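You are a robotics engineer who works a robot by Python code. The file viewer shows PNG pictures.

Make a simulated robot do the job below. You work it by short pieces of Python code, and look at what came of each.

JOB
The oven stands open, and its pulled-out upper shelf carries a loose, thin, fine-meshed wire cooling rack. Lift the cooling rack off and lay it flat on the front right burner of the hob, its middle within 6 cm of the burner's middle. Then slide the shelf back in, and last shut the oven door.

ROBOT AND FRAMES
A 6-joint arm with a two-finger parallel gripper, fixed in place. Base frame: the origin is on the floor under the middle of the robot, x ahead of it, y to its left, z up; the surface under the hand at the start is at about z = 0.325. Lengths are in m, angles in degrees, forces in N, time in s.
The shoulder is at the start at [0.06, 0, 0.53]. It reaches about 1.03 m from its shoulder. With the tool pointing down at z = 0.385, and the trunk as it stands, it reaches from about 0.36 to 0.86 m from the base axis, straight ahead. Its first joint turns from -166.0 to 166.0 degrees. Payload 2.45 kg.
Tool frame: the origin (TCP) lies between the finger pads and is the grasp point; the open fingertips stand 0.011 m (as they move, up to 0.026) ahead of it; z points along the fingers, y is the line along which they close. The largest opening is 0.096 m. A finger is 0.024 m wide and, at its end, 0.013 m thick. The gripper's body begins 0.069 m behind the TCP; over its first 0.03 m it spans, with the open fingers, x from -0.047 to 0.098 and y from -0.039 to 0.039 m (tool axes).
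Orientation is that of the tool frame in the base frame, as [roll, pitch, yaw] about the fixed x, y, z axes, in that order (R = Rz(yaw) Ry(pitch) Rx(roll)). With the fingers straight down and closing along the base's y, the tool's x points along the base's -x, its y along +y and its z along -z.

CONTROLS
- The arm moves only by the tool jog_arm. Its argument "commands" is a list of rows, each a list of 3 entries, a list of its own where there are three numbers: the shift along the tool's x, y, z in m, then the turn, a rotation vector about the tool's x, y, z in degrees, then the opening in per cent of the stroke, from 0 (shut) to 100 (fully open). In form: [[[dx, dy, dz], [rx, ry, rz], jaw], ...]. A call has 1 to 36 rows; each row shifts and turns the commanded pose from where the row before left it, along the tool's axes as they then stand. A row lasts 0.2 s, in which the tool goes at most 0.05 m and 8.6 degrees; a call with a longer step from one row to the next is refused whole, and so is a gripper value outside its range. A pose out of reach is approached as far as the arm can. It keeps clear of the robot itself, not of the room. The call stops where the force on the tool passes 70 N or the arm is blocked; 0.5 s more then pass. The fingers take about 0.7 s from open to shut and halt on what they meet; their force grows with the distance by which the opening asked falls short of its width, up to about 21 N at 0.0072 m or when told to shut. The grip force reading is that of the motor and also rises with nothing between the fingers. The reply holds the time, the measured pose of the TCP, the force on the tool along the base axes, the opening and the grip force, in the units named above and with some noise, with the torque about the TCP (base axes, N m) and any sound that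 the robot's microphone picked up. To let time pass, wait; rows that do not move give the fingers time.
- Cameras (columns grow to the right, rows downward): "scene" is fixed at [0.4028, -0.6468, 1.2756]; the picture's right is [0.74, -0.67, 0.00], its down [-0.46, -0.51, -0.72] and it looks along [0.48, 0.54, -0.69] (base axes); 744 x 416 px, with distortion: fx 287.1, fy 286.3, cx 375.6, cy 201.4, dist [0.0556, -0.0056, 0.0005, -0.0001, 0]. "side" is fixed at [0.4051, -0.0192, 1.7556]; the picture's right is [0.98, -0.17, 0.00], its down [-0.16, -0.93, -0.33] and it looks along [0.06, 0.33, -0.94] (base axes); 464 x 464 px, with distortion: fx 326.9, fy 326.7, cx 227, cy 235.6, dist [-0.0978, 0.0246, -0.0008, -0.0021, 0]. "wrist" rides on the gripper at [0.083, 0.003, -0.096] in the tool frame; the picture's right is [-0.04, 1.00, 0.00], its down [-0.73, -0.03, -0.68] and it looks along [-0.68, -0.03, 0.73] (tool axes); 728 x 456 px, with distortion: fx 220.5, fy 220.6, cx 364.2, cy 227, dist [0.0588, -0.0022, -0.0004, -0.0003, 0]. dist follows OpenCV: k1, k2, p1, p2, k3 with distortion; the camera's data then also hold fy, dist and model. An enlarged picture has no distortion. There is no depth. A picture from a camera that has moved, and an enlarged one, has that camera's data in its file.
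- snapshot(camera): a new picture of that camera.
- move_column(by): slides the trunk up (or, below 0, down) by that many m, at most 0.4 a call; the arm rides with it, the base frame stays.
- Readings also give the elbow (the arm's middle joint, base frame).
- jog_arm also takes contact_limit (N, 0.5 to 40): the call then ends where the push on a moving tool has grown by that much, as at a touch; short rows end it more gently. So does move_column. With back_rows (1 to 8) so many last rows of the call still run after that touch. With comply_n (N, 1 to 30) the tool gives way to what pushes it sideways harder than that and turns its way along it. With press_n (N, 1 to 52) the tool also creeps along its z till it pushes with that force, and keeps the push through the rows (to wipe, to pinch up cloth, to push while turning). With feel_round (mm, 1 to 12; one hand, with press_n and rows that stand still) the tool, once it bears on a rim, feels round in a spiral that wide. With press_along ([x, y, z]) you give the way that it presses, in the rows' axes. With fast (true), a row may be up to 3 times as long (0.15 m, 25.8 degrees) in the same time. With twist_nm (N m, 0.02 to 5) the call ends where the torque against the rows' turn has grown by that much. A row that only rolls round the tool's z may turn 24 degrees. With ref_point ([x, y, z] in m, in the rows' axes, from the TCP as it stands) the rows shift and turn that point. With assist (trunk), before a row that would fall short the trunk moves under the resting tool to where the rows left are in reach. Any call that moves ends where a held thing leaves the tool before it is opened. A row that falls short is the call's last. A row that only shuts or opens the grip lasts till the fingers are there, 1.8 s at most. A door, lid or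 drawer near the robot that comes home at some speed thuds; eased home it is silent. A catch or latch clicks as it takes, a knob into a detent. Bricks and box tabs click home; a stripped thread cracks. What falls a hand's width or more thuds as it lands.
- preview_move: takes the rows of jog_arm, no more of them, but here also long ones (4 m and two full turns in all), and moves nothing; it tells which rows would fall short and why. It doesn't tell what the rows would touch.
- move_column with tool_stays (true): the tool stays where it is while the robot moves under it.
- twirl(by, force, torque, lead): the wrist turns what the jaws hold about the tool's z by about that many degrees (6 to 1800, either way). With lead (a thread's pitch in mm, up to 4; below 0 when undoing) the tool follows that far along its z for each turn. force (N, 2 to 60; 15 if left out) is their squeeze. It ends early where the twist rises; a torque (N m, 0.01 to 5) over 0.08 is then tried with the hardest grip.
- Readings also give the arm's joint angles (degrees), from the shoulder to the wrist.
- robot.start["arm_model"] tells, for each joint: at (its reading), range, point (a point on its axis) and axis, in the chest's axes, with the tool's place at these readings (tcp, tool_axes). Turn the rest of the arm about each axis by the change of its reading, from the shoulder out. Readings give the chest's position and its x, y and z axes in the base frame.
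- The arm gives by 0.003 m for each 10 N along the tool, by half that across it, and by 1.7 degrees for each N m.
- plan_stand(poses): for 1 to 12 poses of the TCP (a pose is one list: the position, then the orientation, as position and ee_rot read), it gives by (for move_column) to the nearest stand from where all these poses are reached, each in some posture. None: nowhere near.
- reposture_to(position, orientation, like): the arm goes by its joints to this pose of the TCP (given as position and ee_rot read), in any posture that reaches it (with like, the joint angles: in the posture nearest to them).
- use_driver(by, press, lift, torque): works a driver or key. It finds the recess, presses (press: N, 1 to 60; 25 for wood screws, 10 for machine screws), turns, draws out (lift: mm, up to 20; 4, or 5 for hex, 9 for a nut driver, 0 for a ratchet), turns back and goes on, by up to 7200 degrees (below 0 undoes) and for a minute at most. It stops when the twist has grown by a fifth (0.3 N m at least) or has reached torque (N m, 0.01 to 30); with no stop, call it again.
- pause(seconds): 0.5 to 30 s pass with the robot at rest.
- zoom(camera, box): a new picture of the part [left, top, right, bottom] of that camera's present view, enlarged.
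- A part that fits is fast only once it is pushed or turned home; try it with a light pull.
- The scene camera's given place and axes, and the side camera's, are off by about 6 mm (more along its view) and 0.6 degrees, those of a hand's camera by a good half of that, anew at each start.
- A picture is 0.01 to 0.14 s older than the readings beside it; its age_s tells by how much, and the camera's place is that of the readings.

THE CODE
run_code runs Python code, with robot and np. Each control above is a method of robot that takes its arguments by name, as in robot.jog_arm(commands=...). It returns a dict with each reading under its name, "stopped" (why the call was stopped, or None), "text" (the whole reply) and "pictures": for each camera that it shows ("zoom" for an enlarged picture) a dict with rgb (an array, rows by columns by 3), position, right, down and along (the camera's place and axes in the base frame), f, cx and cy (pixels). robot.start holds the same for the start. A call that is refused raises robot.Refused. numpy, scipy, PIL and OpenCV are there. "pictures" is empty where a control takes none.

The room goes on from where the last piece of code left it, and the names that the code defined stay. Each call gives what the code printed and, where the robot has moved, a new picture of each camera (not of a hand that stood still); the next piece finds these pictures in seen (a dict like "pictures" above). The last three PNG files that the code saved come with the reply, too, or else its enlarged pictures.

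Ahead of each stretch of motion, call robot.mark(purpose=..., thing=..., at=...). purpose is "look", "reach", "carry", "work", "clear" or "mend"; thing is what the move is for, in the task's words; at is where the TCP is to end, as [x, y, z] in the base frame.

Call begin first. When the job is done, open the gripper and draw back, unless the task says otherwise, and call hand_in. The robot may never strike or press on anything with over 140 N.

Request:
begin()

```text
The code runs in /workdir/runs/start0.
time_s: 0.0
position: [0.6169, -0.0782, 0.8477]
ee_rot: [-179.9, 0.0, 180.0]
wrist_force: [0.2, 0.5, -0.5]
wrist_torque: [0.02, -0.01, -0.02]
gripper_width: 0.0961
gripper_force: 0.0
joint angles: [8.0, 26.9, 0.0, 40.1, 0.0, 112.9, -8.0]
elbow: [0.2823, -0.0289, 0.882]
trunk travel left (down, up): [-0.065, 0.085]
chest position: [0.0006, -0.0003, 0.5299]
chest axes: [[1.0, 0.0, -0.0001], [0.0, 1.0, 0.0], [0.0001, 0.0, 1.0]]
at 0 s; pictures: scene, wrist, side
```

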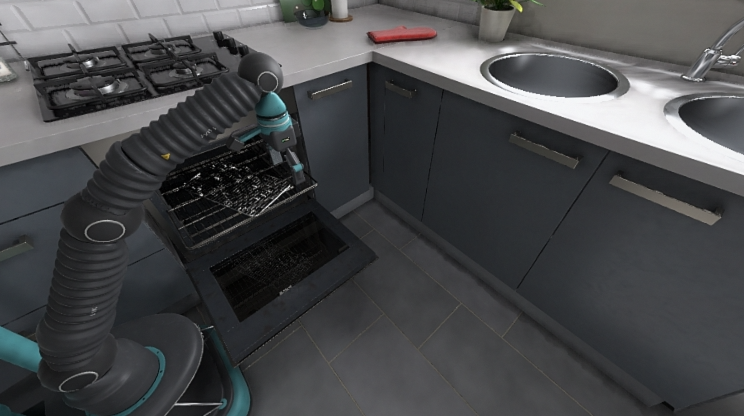

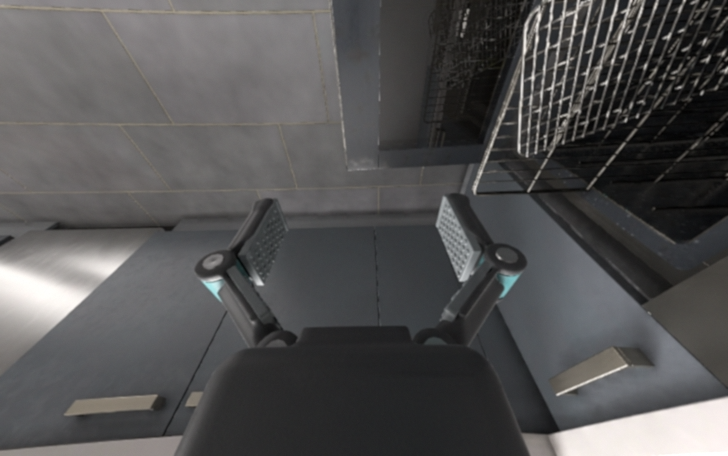

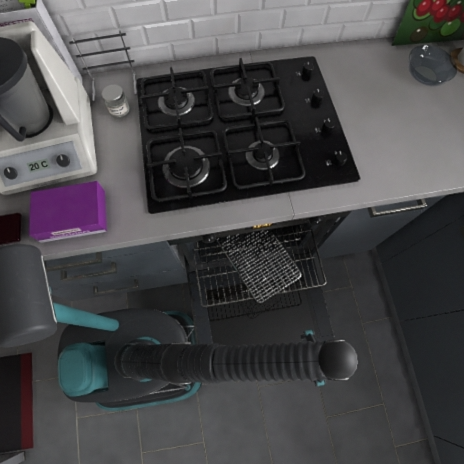

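```python
import json, pprint
s=robot.start
for k,v in s.items():
    if k not in('pictures',): print(k, v)
for c,p in s['pictures'].items():
    print(c,{k:v for k,v in p.items() if k!='rgb'})
from PIL import Image
z1=robot.zoom(camera='side',box=[180,200,340,360])
z2=robot.zoom(camera='scene',box=[140,110,340,270])
z3=robot.zoom(camera='side',box=[125,30,375,280])
for z in (z1,z2,z3):
    p=z['pictures']['zoom'];print(p['rgb'].shape,{k:v for k,v in p.items() if k!='rgb'})
```

```text
stopped None
text time_s: 0.0
position: [0.6169, -0.0782, 0.8477]
ee_rot: [-179.9, 0.0, 180.0]
wrist_force: [0.2, 0.5, -0.5]
wrist_torque: [0.02, -0.01, -0.02]
gripper_width: 0.0961
gripper_force: 0.0
joint angles: [8.0, 26.9, 0.0, 40.1, 0.0, 112.9, -8.0]
elbow: [0.2823, -0.0289, 0.882]
trunk travel left (down, up): [-0.065, 0.085]
chest position: [0.0006, -0.0003, 0.5299]
chest axes: [[1.0, 0.0, -0.0001], [0.0, 1.0, 0.0], [0.0001, 0.0, 1.0]]
time_s 0.0
position [0.6169, -0.0782, 0.8477]
ee_rot [-179.9, 0.0, 180.0]
wrist_force [0.2, 0.5, -0.5]
wrist_torque [0.02, -0.01, -0.02]
gripper_width 0.0961
gripper_force 0.0
joint angles [8.0, 26.9, 0.0, 40.1, 0.0, 112.9, -8.0]
elbow [0.2823, -0.0289, 0.882]
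trunk travel left (down, up) [-0.065, 0.085]
chest position [0.0006, -0.0003, 0.5299]
chest axes [[1.0, 0.0, -0.0001], [0.0, 1.0, 0.0], [0.0001, 0.0, 1.0]]
arm_model {'at': [7.98, 26.94, 0.0, 40.12, 0.0, 112.94, -7.98], 'range': [[-164.0, 164.0], [-84.0, 118.0], [0.0, 0.0], [2.0, 147.0], [-164.0, 164.0], [-115.0, 115.0], [-172.0, 172.0]], 'point': [[0.06, 0.0, -0.1749], [0.06, 0.0, 0.0001], [0.1159, -0.0079, 0.1113], [0.2819, -0.0311, 0.3528], [0.3785, -0.0447, 0.4376], [0.6167, -0.0781, 0.5394], [0.6167, -0.0781, 0.4694]], 'axis': [[0.0001, 0.0, -1.0], [0.1388, 0.9903, 0.0001], [0.0, 0.0, 0.0], [0.1388, 0.9903, 0.0001], [0.912, -0.1278, 0.3899], [0.1388, 0.9903, 0.0], [0.0002, 0.0, -1.0]], 'slides': [False, False, False, False, False, False, False], 'tcp': [0.6167, -0.0781, 0.3178], 'tool_axes': [[-1.0, 0.0, -0.0002], [0.0, 1.0, 0.0], [0.0002, 0.0, -1.0]]}
scene {'position': array([ 0.4028, -0.6468,  1.2756]), 'right': array([ 0.7448, -0.6673,  0.    ]), 'down': array([-0.4605, -0.514 , -0.7237]), 'along': array([ 0.483 ,  0.539 , -0.6901]), 'f': 287.1, 'cx': 375.6, 'cy': 201.4, 'fy': 286.3, 'dist': array([ 0.0556, -0.0056,  0.0005, -0.0001,  0.    ]), 'model': 'radial', 'age_s': 0.024}
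wrist {'position': array([ 0.534 , -0.0735,  0.943 ]), 'right': array([ 4.140e-02,  9.991e-01, -7.000e-04]), 'down': array([ 0.7348, -0.03  ,  0.6776]), 'along': array([ 0.677 , -0.0287, -0.7355]), 'f': 220.5, 'cx': 364.2, 'cy': 227.0, 'fy': 220.6, 'dist': array([ 0.0588, -0.0022, -0.0004, -0.0003,  0.    ]), 'model': 'radial', 'age_s': 0.036}
side {'position': array([ 0.4051, -0.0192,  1.7556]), 'right': array([ 0.9849, -0.1732,  0.    ]), 'down': array([-0.1633, -0.9283, -0.3342]), 'along': array([ 0.0579,  0.3291, -0.9425]), 'f': 326.9, 'cx': 227.0, 'cy': 235.6, 'fy': 326.7, 'dist': array([-0.0978,  0.0246, -0.0008, -0.0021,  0.    ]), 'model': 'radial', 'age_s': 0.033}
(464, 464, 3) {'position': array([ 0.4051, -0.0192,  1.7556]), 'right': array([ 0.9849, -0.1732,  0.    ]), 'down': array([-0.1633, -0.9283, -0.3342]), 'along': array([ 0.0579,  0.3291, -0.9425]), 'f': 924.0, 'cx': 134.8, 'cy': 101.9, 'age_s': 0.033}
(417, 744, 3) {'position': array([ 0.4028, -0.6468,  1.2756]), 'right': array([ 0.7448, -0.6673,  0.    ]), 'down': array([-0.4605, -0.514 , -0.7237]), 'along': array([ 0.483 ,  0.539 , -0.6901]), 'f': 749.5, 'cx': 715.8, 'cy': 237.9, 'age_s': 0.024}
(464, 464, 3) {'position': array([ 0.4051, -0.0192,  1.7556]), 'right': array([ 0.9849, -0.1732,  0.    ]), 'down': array([-0.1633, -0.9283, -0.3342]), 'along': array([ 0.0579,  0.3291, -0.9425]), 'f': 575.8, 'cx': 186.9, 'cy': 383.5, 'age_s': 0.033}
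at 0 s; pictures: 002_zoom.png, 003_zoom.png, 004_zoom.png
```

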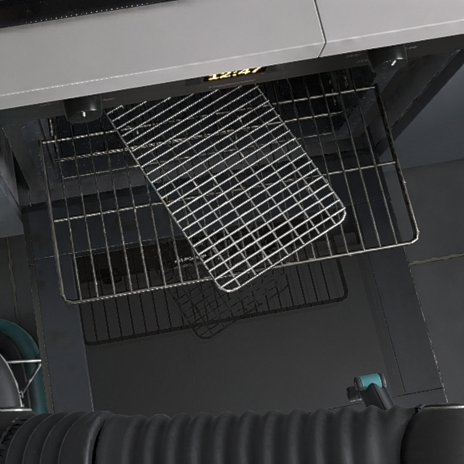

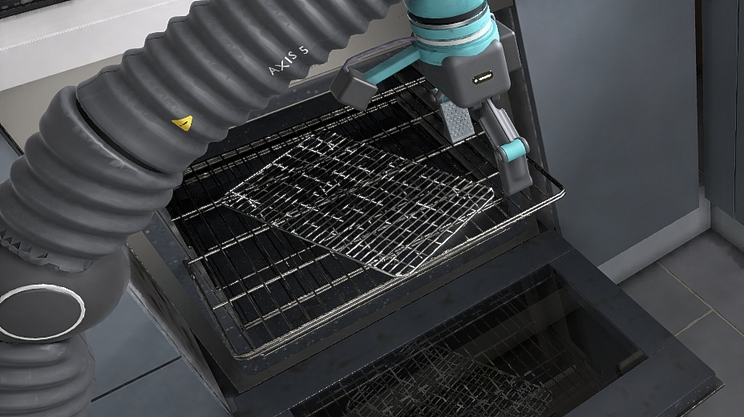

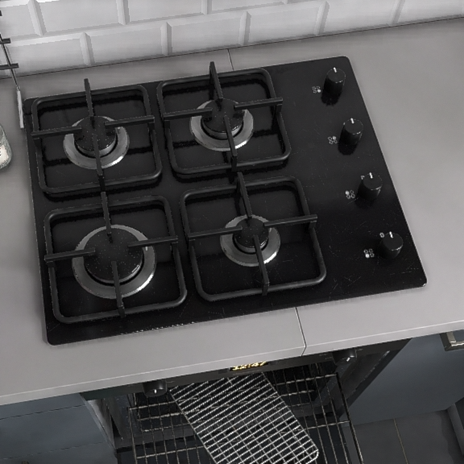

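```python
import cv2
from scipy.spatial.transform import Rotation as Rot
def ray(p,uv):
    u,v=uv
    f=p['f'];fy=p.get('fy',f)
    if 'dist' in p and p['dist'] is not None:
        K=np.array([[f,0,p['cx']],[0,fy,p['cy']],[0,0,1.]])
        xy=cv2.undistortPointsIter(np.array([[[u,v]]],float),K,np.array(p['dist'],float),None,None,(3,100,1e-9))[0,0]
    else: xy=np.array([(u-p['cx'])/f,(v-p['cy'])/fy])
    d=np.array(p['along'])+xy[0]*np.array(p['right'])+xy[1]*np.array(p['down'])
    return np.array(p['position'],float),d/np.linalg.norm(d)
def proj(p,X):
    X=np.atleast_2d(np.array(X,float))-np.array(p['position'])
    Rm=np.array([p['right'],p['down'],p['along']])
    c=X@Rm.T
    f=p['f'];fy=p.get('fy',f)
    K=np.array([[f,0,p['cx']],[0,fy,p['cy']],[0,0,1.]])
    d=np.array(p.get('dist',np.zeros(5)),float)
    return cv2.projectPoints(c,np.zeros(3),np.zeros(3),K,d)[0][:,0]
def tri(*obs):
    A=np.zeros((3,3));b=np.zeros(3);rs=[]
    for p,uv in obs:
        o,d=ray(p,uv);M=np.eye(3)-np.outer(d,d);A+=M;b+=M@o;rs.append((o,M))
    X=np.linalg.solve(A,b)
    return X,[float(np.linalg.norm(M@(X-o))) for o,M in rs]
def onz(p,uv,z):
    o,d=ray(p,uv);return o+d*(z-o[2])/d[2]
def onplane(p,uv,ax,val):
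    o,d=ray(p,uv);return o+d*(val-o[ax])/d[ax]
def Z(cam,box): return robot.zoom(camera=cam,box=box)['pictures']['zoom']
def save(p,name,scale=2,grid=0,pts=None):
    im=p['rgb'] if isinstance(p,dict) else p
    im=cv2.resize(im,None,fx=scale,fy=scale,interpolation=cv2.INTER_CUBIC).copy()
    if pts is not None:
        for q in pts:
            cv2.circle(im,(int(round((q[0]+.5)*scale-.5)),int(round((q[1]+.5)*scale-.5))),3,(255,0,0),1)
    Image.fromarray(im).save(name)
np.set_printoptions(precision=4,suppress=True)
P0=dict(robot.start['pictures'])
sA=Z('side',[215,225,305,315])
cA=Z('scene',[185,150,305,230])
wA=Z('wrist',[460,0,728,210])
save(sA,'a.png');save(cA,'b.png');save(wA,'c.png')
for p in (sA,cA,wA): print(p['rgb'].shape,p['f'],p['cx'],p['cy'])
```

```text
(464, 464, 3) 1663.7 61.2 54.0
(417, 744, 3) 1498.3 1041.5 267.8
(453, 728, 3) 503.9 -72.8 487.7
at 0 s; pictures: a.png, b.png, c.png
```

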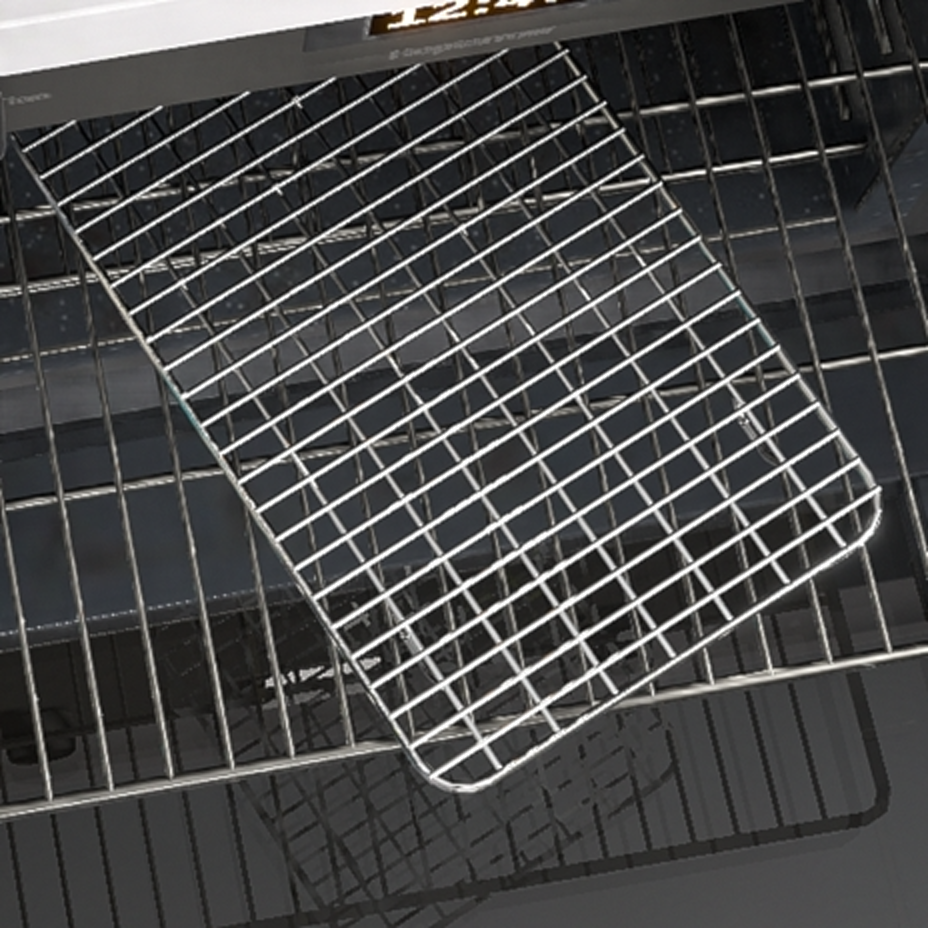

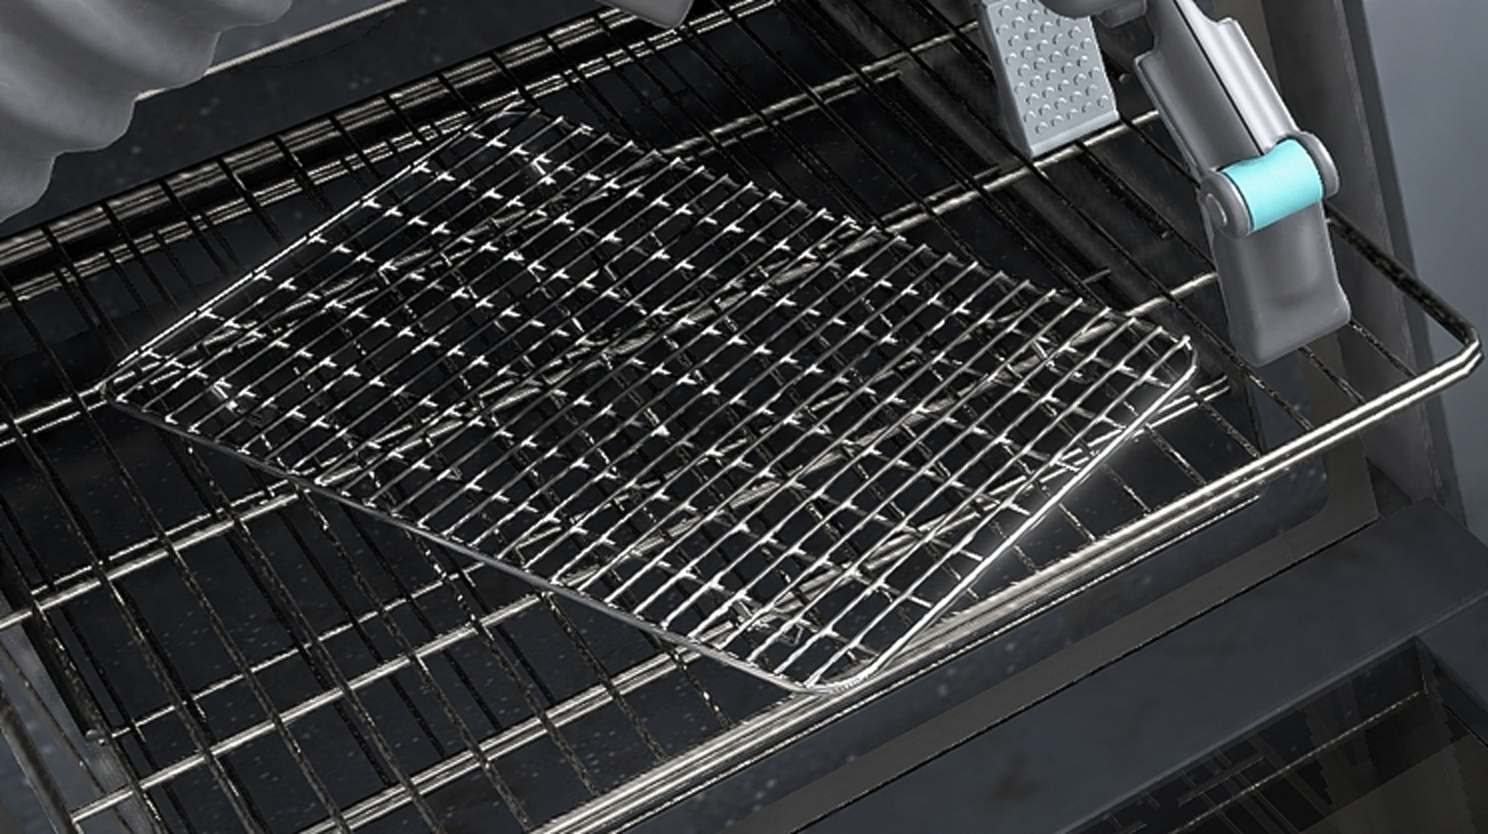

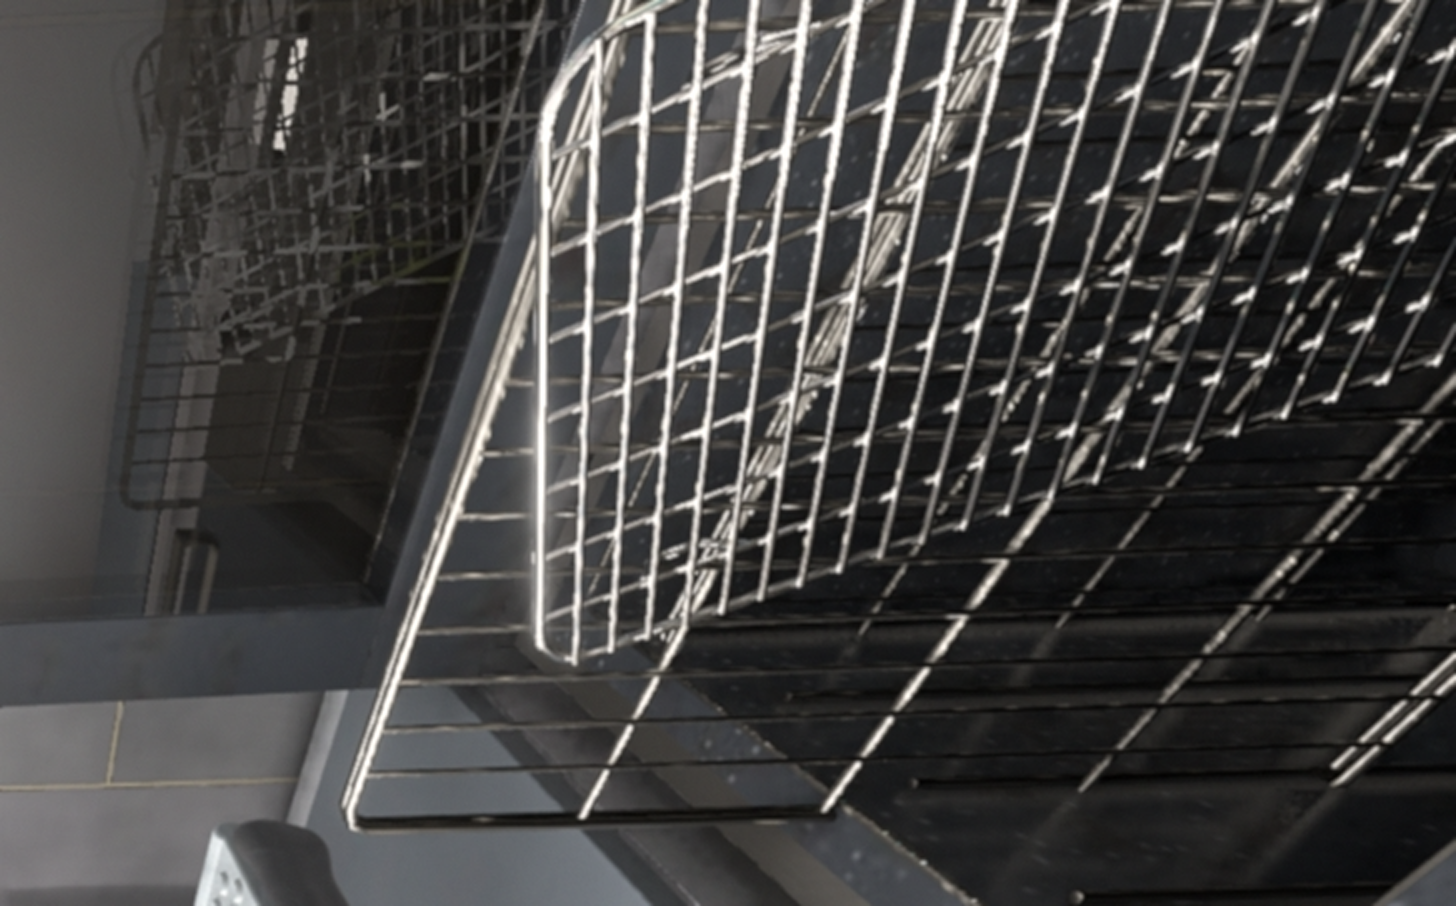

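```python
def h(u,v,s=2): return ((u+.5)/s-.5,(v+.5)/s-.5)
s1=z1['pictures']['zoom'];c1=z2['pictures']['zoom'];s3=z3['pictures']['zoom']
for name,obs in {
 'w1R':[(sA,h(879,488)),(cA,h(1190,342)),(wA,h(575,662))],
 'w1L':[(sA,h(430,776)),(cA,h(806,685)),(wA,h(598,40))],
 'shelfFR':[(s1,(416,240)),(cA,h(1476,358)),(wA,h(350,822))],
 'shelfFL':[(s1,(66,300)),(c1,(237,358))],
 }.items():
    print(name,tri(*obs))
    if len(obs)==3:
        for i,j in((0,1),(0,2),(1,2)): print('   ',i,j,tri(obs[i],obs[j]))
cB=Z('scene',[20,20,260,140]); cC=Z('scene',[170,180,400,380]); sB=Z('side',[170,270,370,420])
save(cB,'a.png');save(cC,'b.png');save(sB,'c.png')
```

```text
w1R (array([0.724 , 0.2036, 0.566 ]), [0.0003114190434166337, 0.0005890100723460045, 0.0006047520886566047])
    0 1 (array([0.7238, 0.2039, 0.5662]), [0.0003484102901360975, 0.0003484102901358371])
    0 2 (array([0.7248, 0.2041, 0.5646]), [0.00013645623259102638, 0.0001364562325909362])
    1 2 (array([0.7225, 0.2008, 0.5688]), [0.0002110125314820455, 0.00021101253148193272])
w1L (array([0.5413, 0.1294, 0.5686]), [0.000607353188618237, 0.0005518324404788536, 0.001091408052553971])
    0 1 (array([0.5416, 0.13  , 0.5688]), [4.8671739713210846e-05, 4.867173971321594e-05])
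    0 2 (array([0.5414, 0.1303, 0.5651]), [0.0005017513420687624, 0.0005017513420684559])
    1 2 (array([0.5409, 0.1264, 0.5721]), [7.203838335335811e-05, 7.203838335327674e-05])
shelfFR (array([0.8102, 0.1482, 0.5457]), [0.0011484085267335464, 0.0018908358832421185, 0.0011184267704797686])
    0 1 (array([0.81  , 0.1489, 0.5452]), [0.0014407642121576595, 0.0014407642121576443])
    0 2 (array([0.8123, 0.1487, 0.5436]), [0.0002479226981841831, 0.0002479226981841944])
    1 2 (array([0.8069, 0.1446, 0.5498]), [0.0009700421296778176, 0.0009700421296776529])
shelfFL (array([0.3438, 0.1511, 0.5471]), [0.001182406918408547, 0.0011824069184087082])
at 0 s; pictures: a.png, b.png, c.png
```

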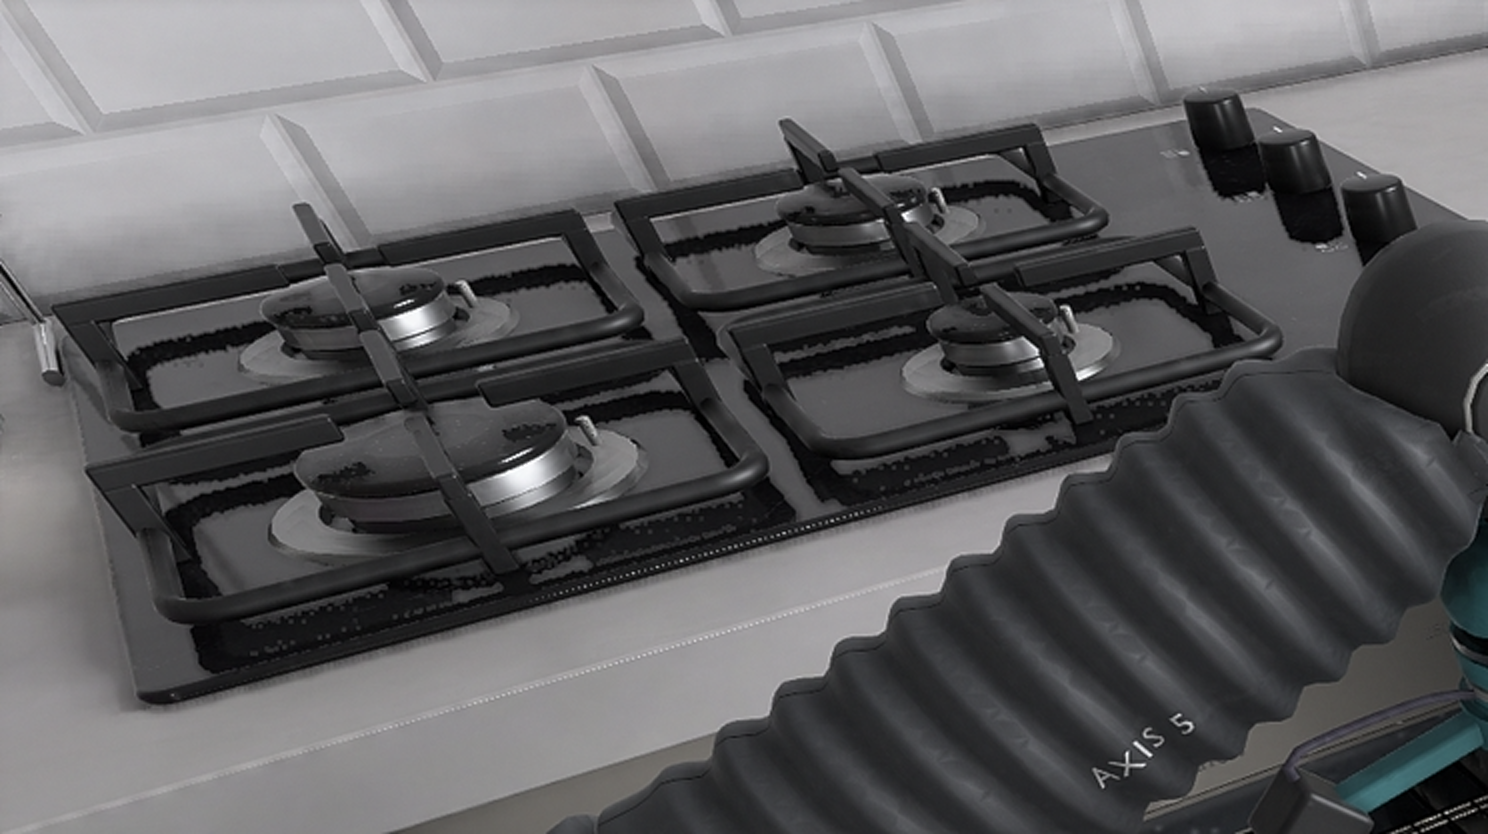

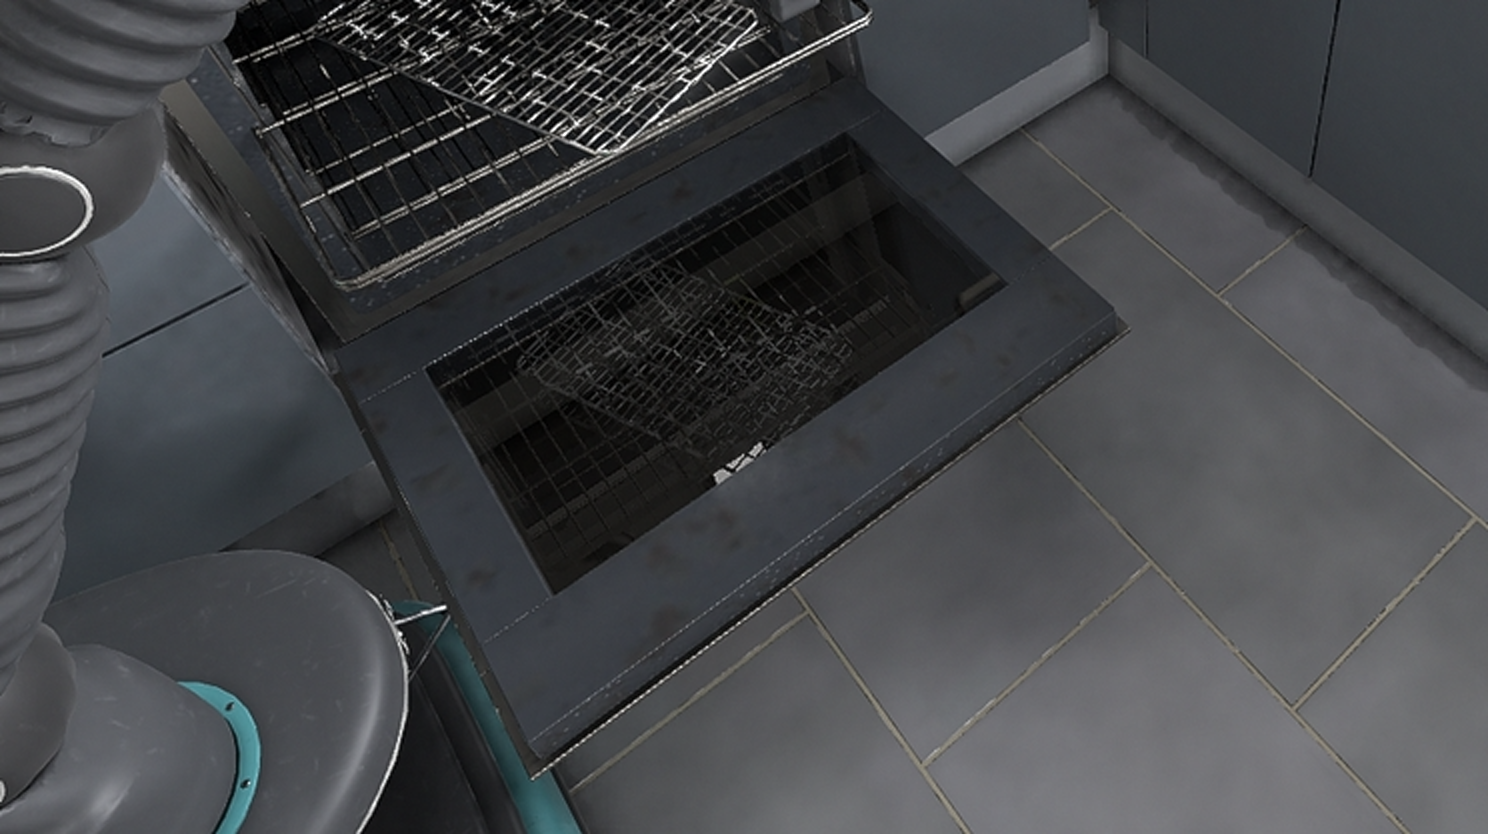

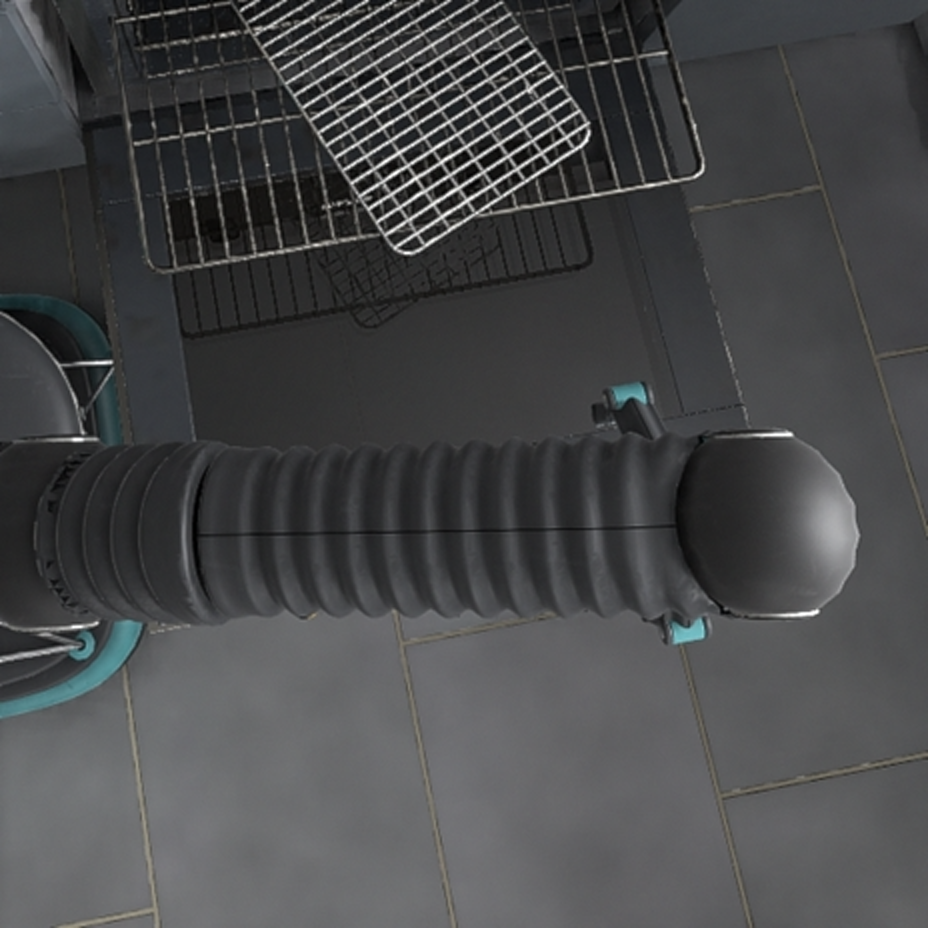

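```python
sH=Z('side',[212,105,312,205]); cH=Z('scene',[130,40,240,100]); wD=Z('wrist',[310,90,500,210])
save(sH,'a.png');save(cH,'b.png');save(wD,'c.png')
zr=0.567
for n,uv in dict(FL=(108,396),FR=(522,105),L1=(152,415),L2=(780,683),F1=(135,355),F2=(495,115),R1=(563,120),R2=(1165,332),N1=(880,668),N2=(1185,375)).items():
    print(n,onz(cA,h(*uv),zr))
for n,uv in dict(L1=(25,150),L2=(411,748),R1=(566,53),R2=(858,460),N1=(500,780),N2=(850,547)).items():
    print('s',n,onz(sA,h(*uv),zr))
for n,uv in dict(a=(1114,308),b=(529,742),c=(338,345),d=(850,78)).items():
    print('door',n,onz(cC,h(*uv),0.325))
```

```text
FL [0.4174 0.4361 0.567 ]
FR [0.5977 0.5149 0.567 ]
L1 [0.4259 0.4146 0.567 ]
L2 [0.536  0.1385 0.567 ]
F1 [0.4319 0.4538 0.567 ]
F2 [0.5869 0.5153 0.567 ]
R1 [0.6059 0.4937 0.567 ]
R2 [0.7191 0.2141 0.567 ]
N1 [0.5634 0.1231 0.567 ]
N2 [0.7123 0.1875 0.567 ]
s L1 [0.4389 0.3859 0.567 ]
s L2 [0.5371 0.141  0.567 ]
s R1 [0.6484 0.3887 0.567 ]
s R2 [0.719  0.2151 0.567 ]
s N1 [0.5658 0.1245 0.567 ]
s N2 [0.7082 0.1843 0.567 ]
door a [ 0.8658 -0.1257  0.325 ]
door b [ 0.2939 -0.1292  0.325 ]
door c [0.301  0.3241 0.325 ]
door d [0.8548 0.316  0.325 ]
at 0 s; pictures: a.png, b.png, c.png
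```

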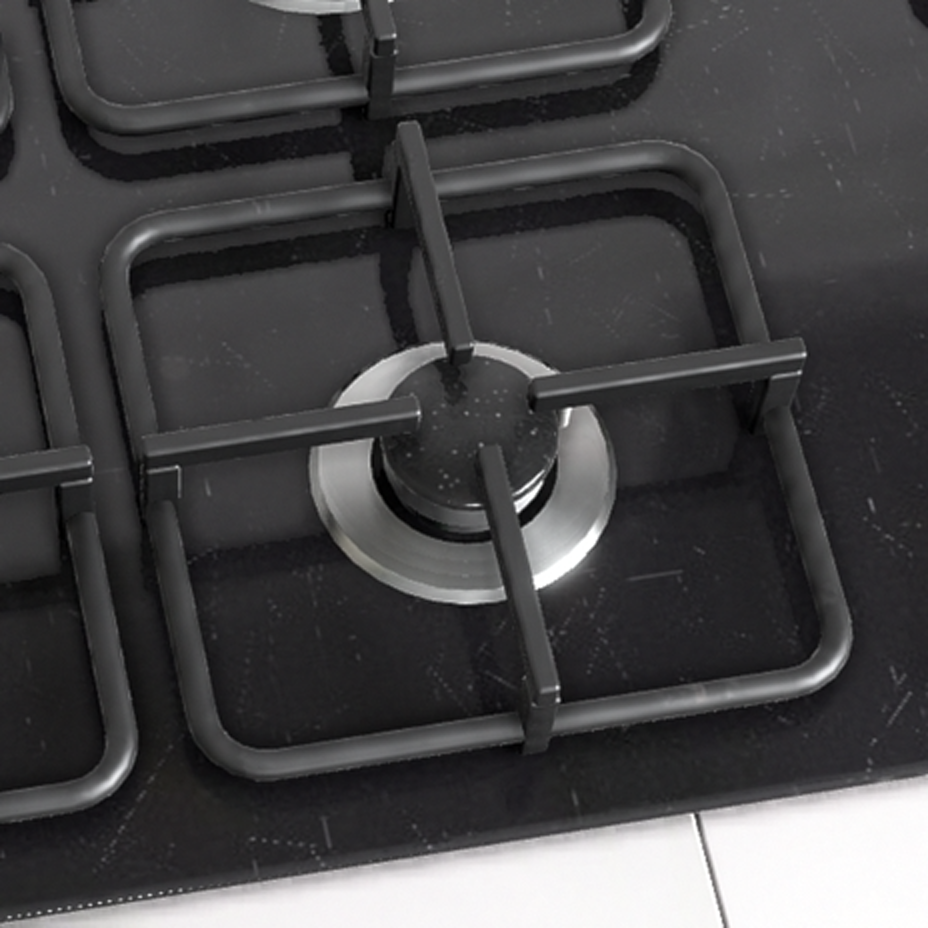

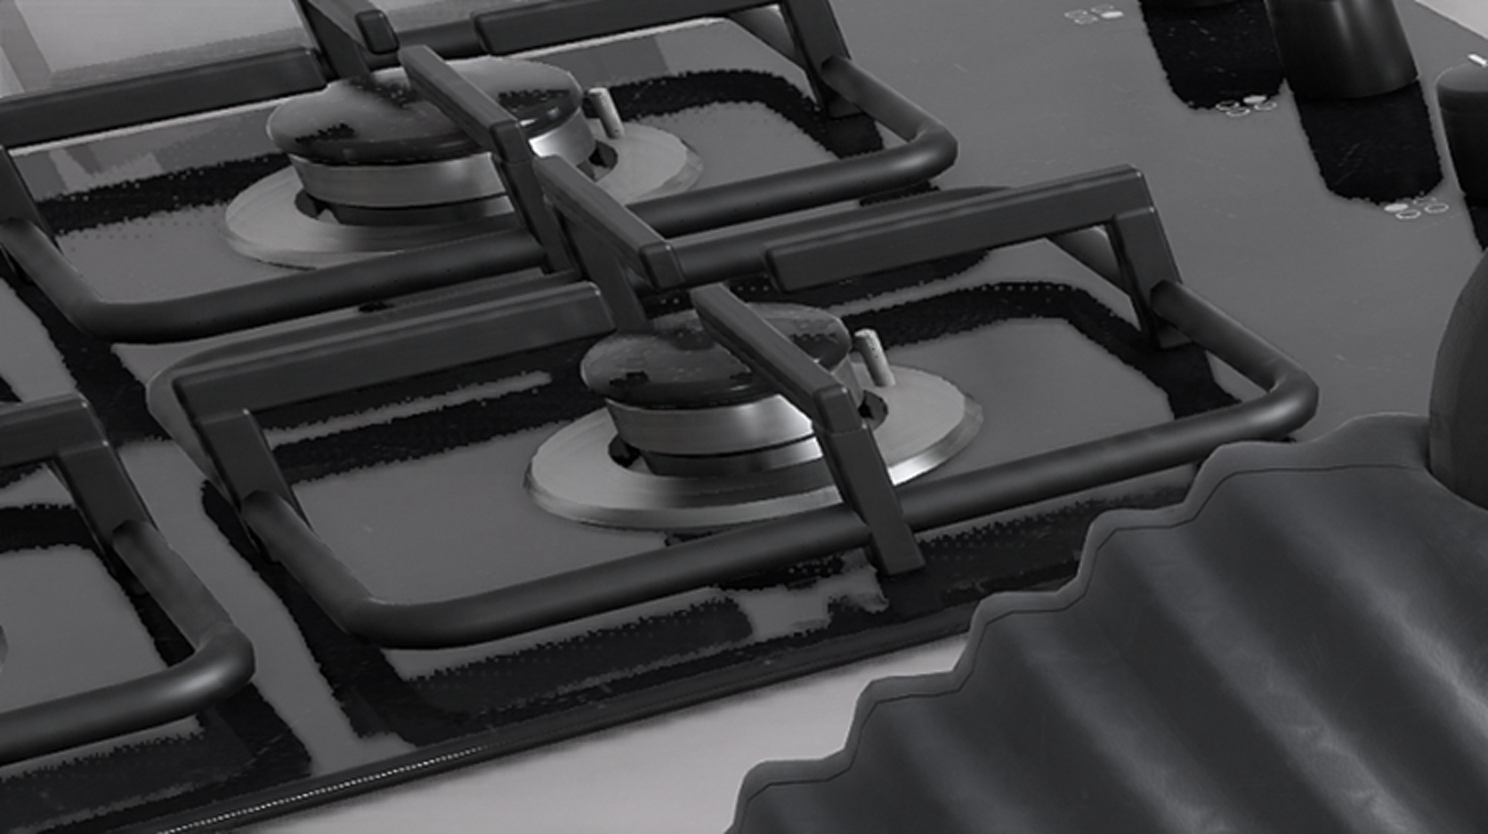

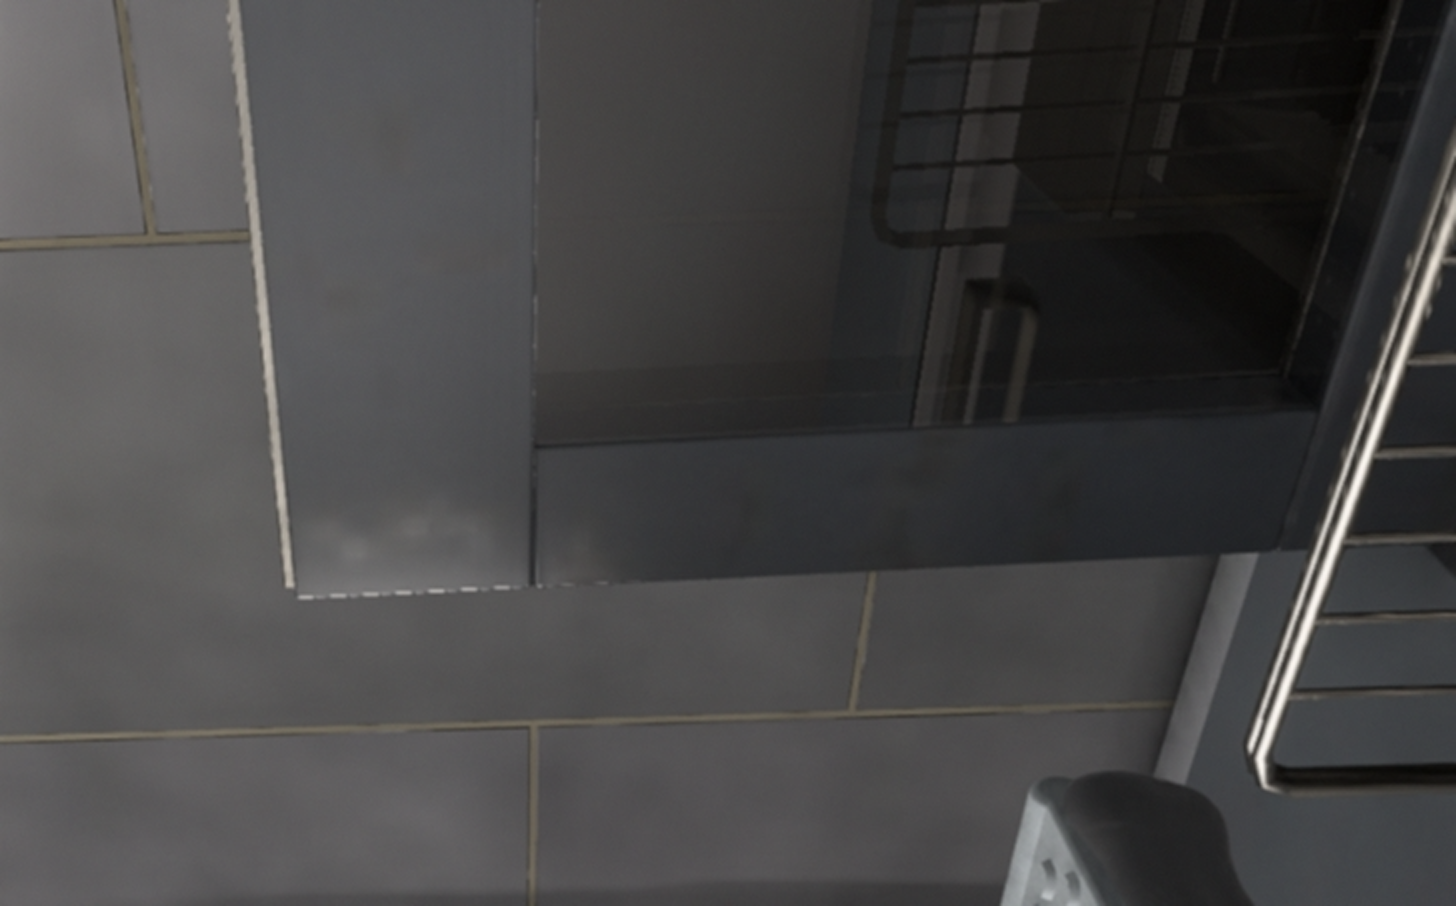

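```python
for name,obs in {
 'gL':[(sH,h(143,445)),(cH,h(180,388))],
 'gR':[(sH,h(803,352)),(cH,h(1139,173))],
 'gF':[(sH,h(548,686)),(cH,h(832,392))],
 'gB':[(sH,h(408,124)),(cH,h(548,158))],
 'gLi':[(sH,h(416,408)),(cH,h(598,293))],
 'gRi':[(sH,h(534,391)),(cH,h(776,260))],
 'doorFR':[(cC,h(1114,310)),(wD,h(298,598))],
 'doorFRglass':[(cC,h(1129,329)),(wD,h(287,587))],
 'winFR':[(cC,h(1008,285)),(wD,h(537,447))],
 'winBR':[(cC,h(846,131)),(wD,h(1314,410))],
 'seamR':[(cC,h(1050,256)),(wD,h(535,585)),(sB,h(744,405))],
 'hobFL':[(cB,h(140,700)),(s3,(48,344))],
 }.items():
    print(name,tri(*obs))
cD=Z('scene',[70,90,330,235]); cE=Z('scene',[230,185,285,220]); sE=Z('side',[235,265,305,310])
save(cD,'a.png');save(cE,'b.png');save(sE,'c.png')
```

```text
gL (array([0.5003, 0.5155, 0.9497]), [8.046828608310182e-05, 8.046828608316656e-05])
gR (array([0.7147, 0.5111, 0.9528]), [0.0005838608826969563, 0.0005838608826971282])
gF (array([0.6075, 0.4066, 0.9523]), [0.00037396442484878637, 0.0003739644248486421])
gB (array([0.6078, 0.6206, 0.9532]), [0.0003381150038817636, 0.0003381150038820258])
gLi (array([0.5883, 0.5128, 0.9515]), [0.0002210043536024463, 0.00022100435360247094])
gRi (array([0.6275, 0.5134, 0.9502]), [1.5446001044117535e-05, 1.544600104415959e-05])
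doorFR (array([ 0.8564, -0.1358,  0.3402]), [0.0004697853524914013, 0.00046978535249163204])
doorFRglass (array([ 0.8691, -0.1434,  0.3063]), [0.00019992660354563297, 0.0001999266035458234])
winFR (array([ 0.8025, -0.043 ,  0.3344]), [0.0008061122835309164, 0.0008061122835309727])
winBR (array([0.8011, 0.2395, 0.3322]), [0.0006924061151419756, 0.0006924061151419319])
seamR (array([ 0.8599, -0.0416,  0.3318]), [0.0027238634635367884, 0.0022007079317516425, 0.003702263858075354])
hobFL (array([0.2505, 0.3808, 0.9091]), [0.0004697256414407394, 0.0004697256414407245])
at 0 s; pictures: a.png, b.png, c.png
```

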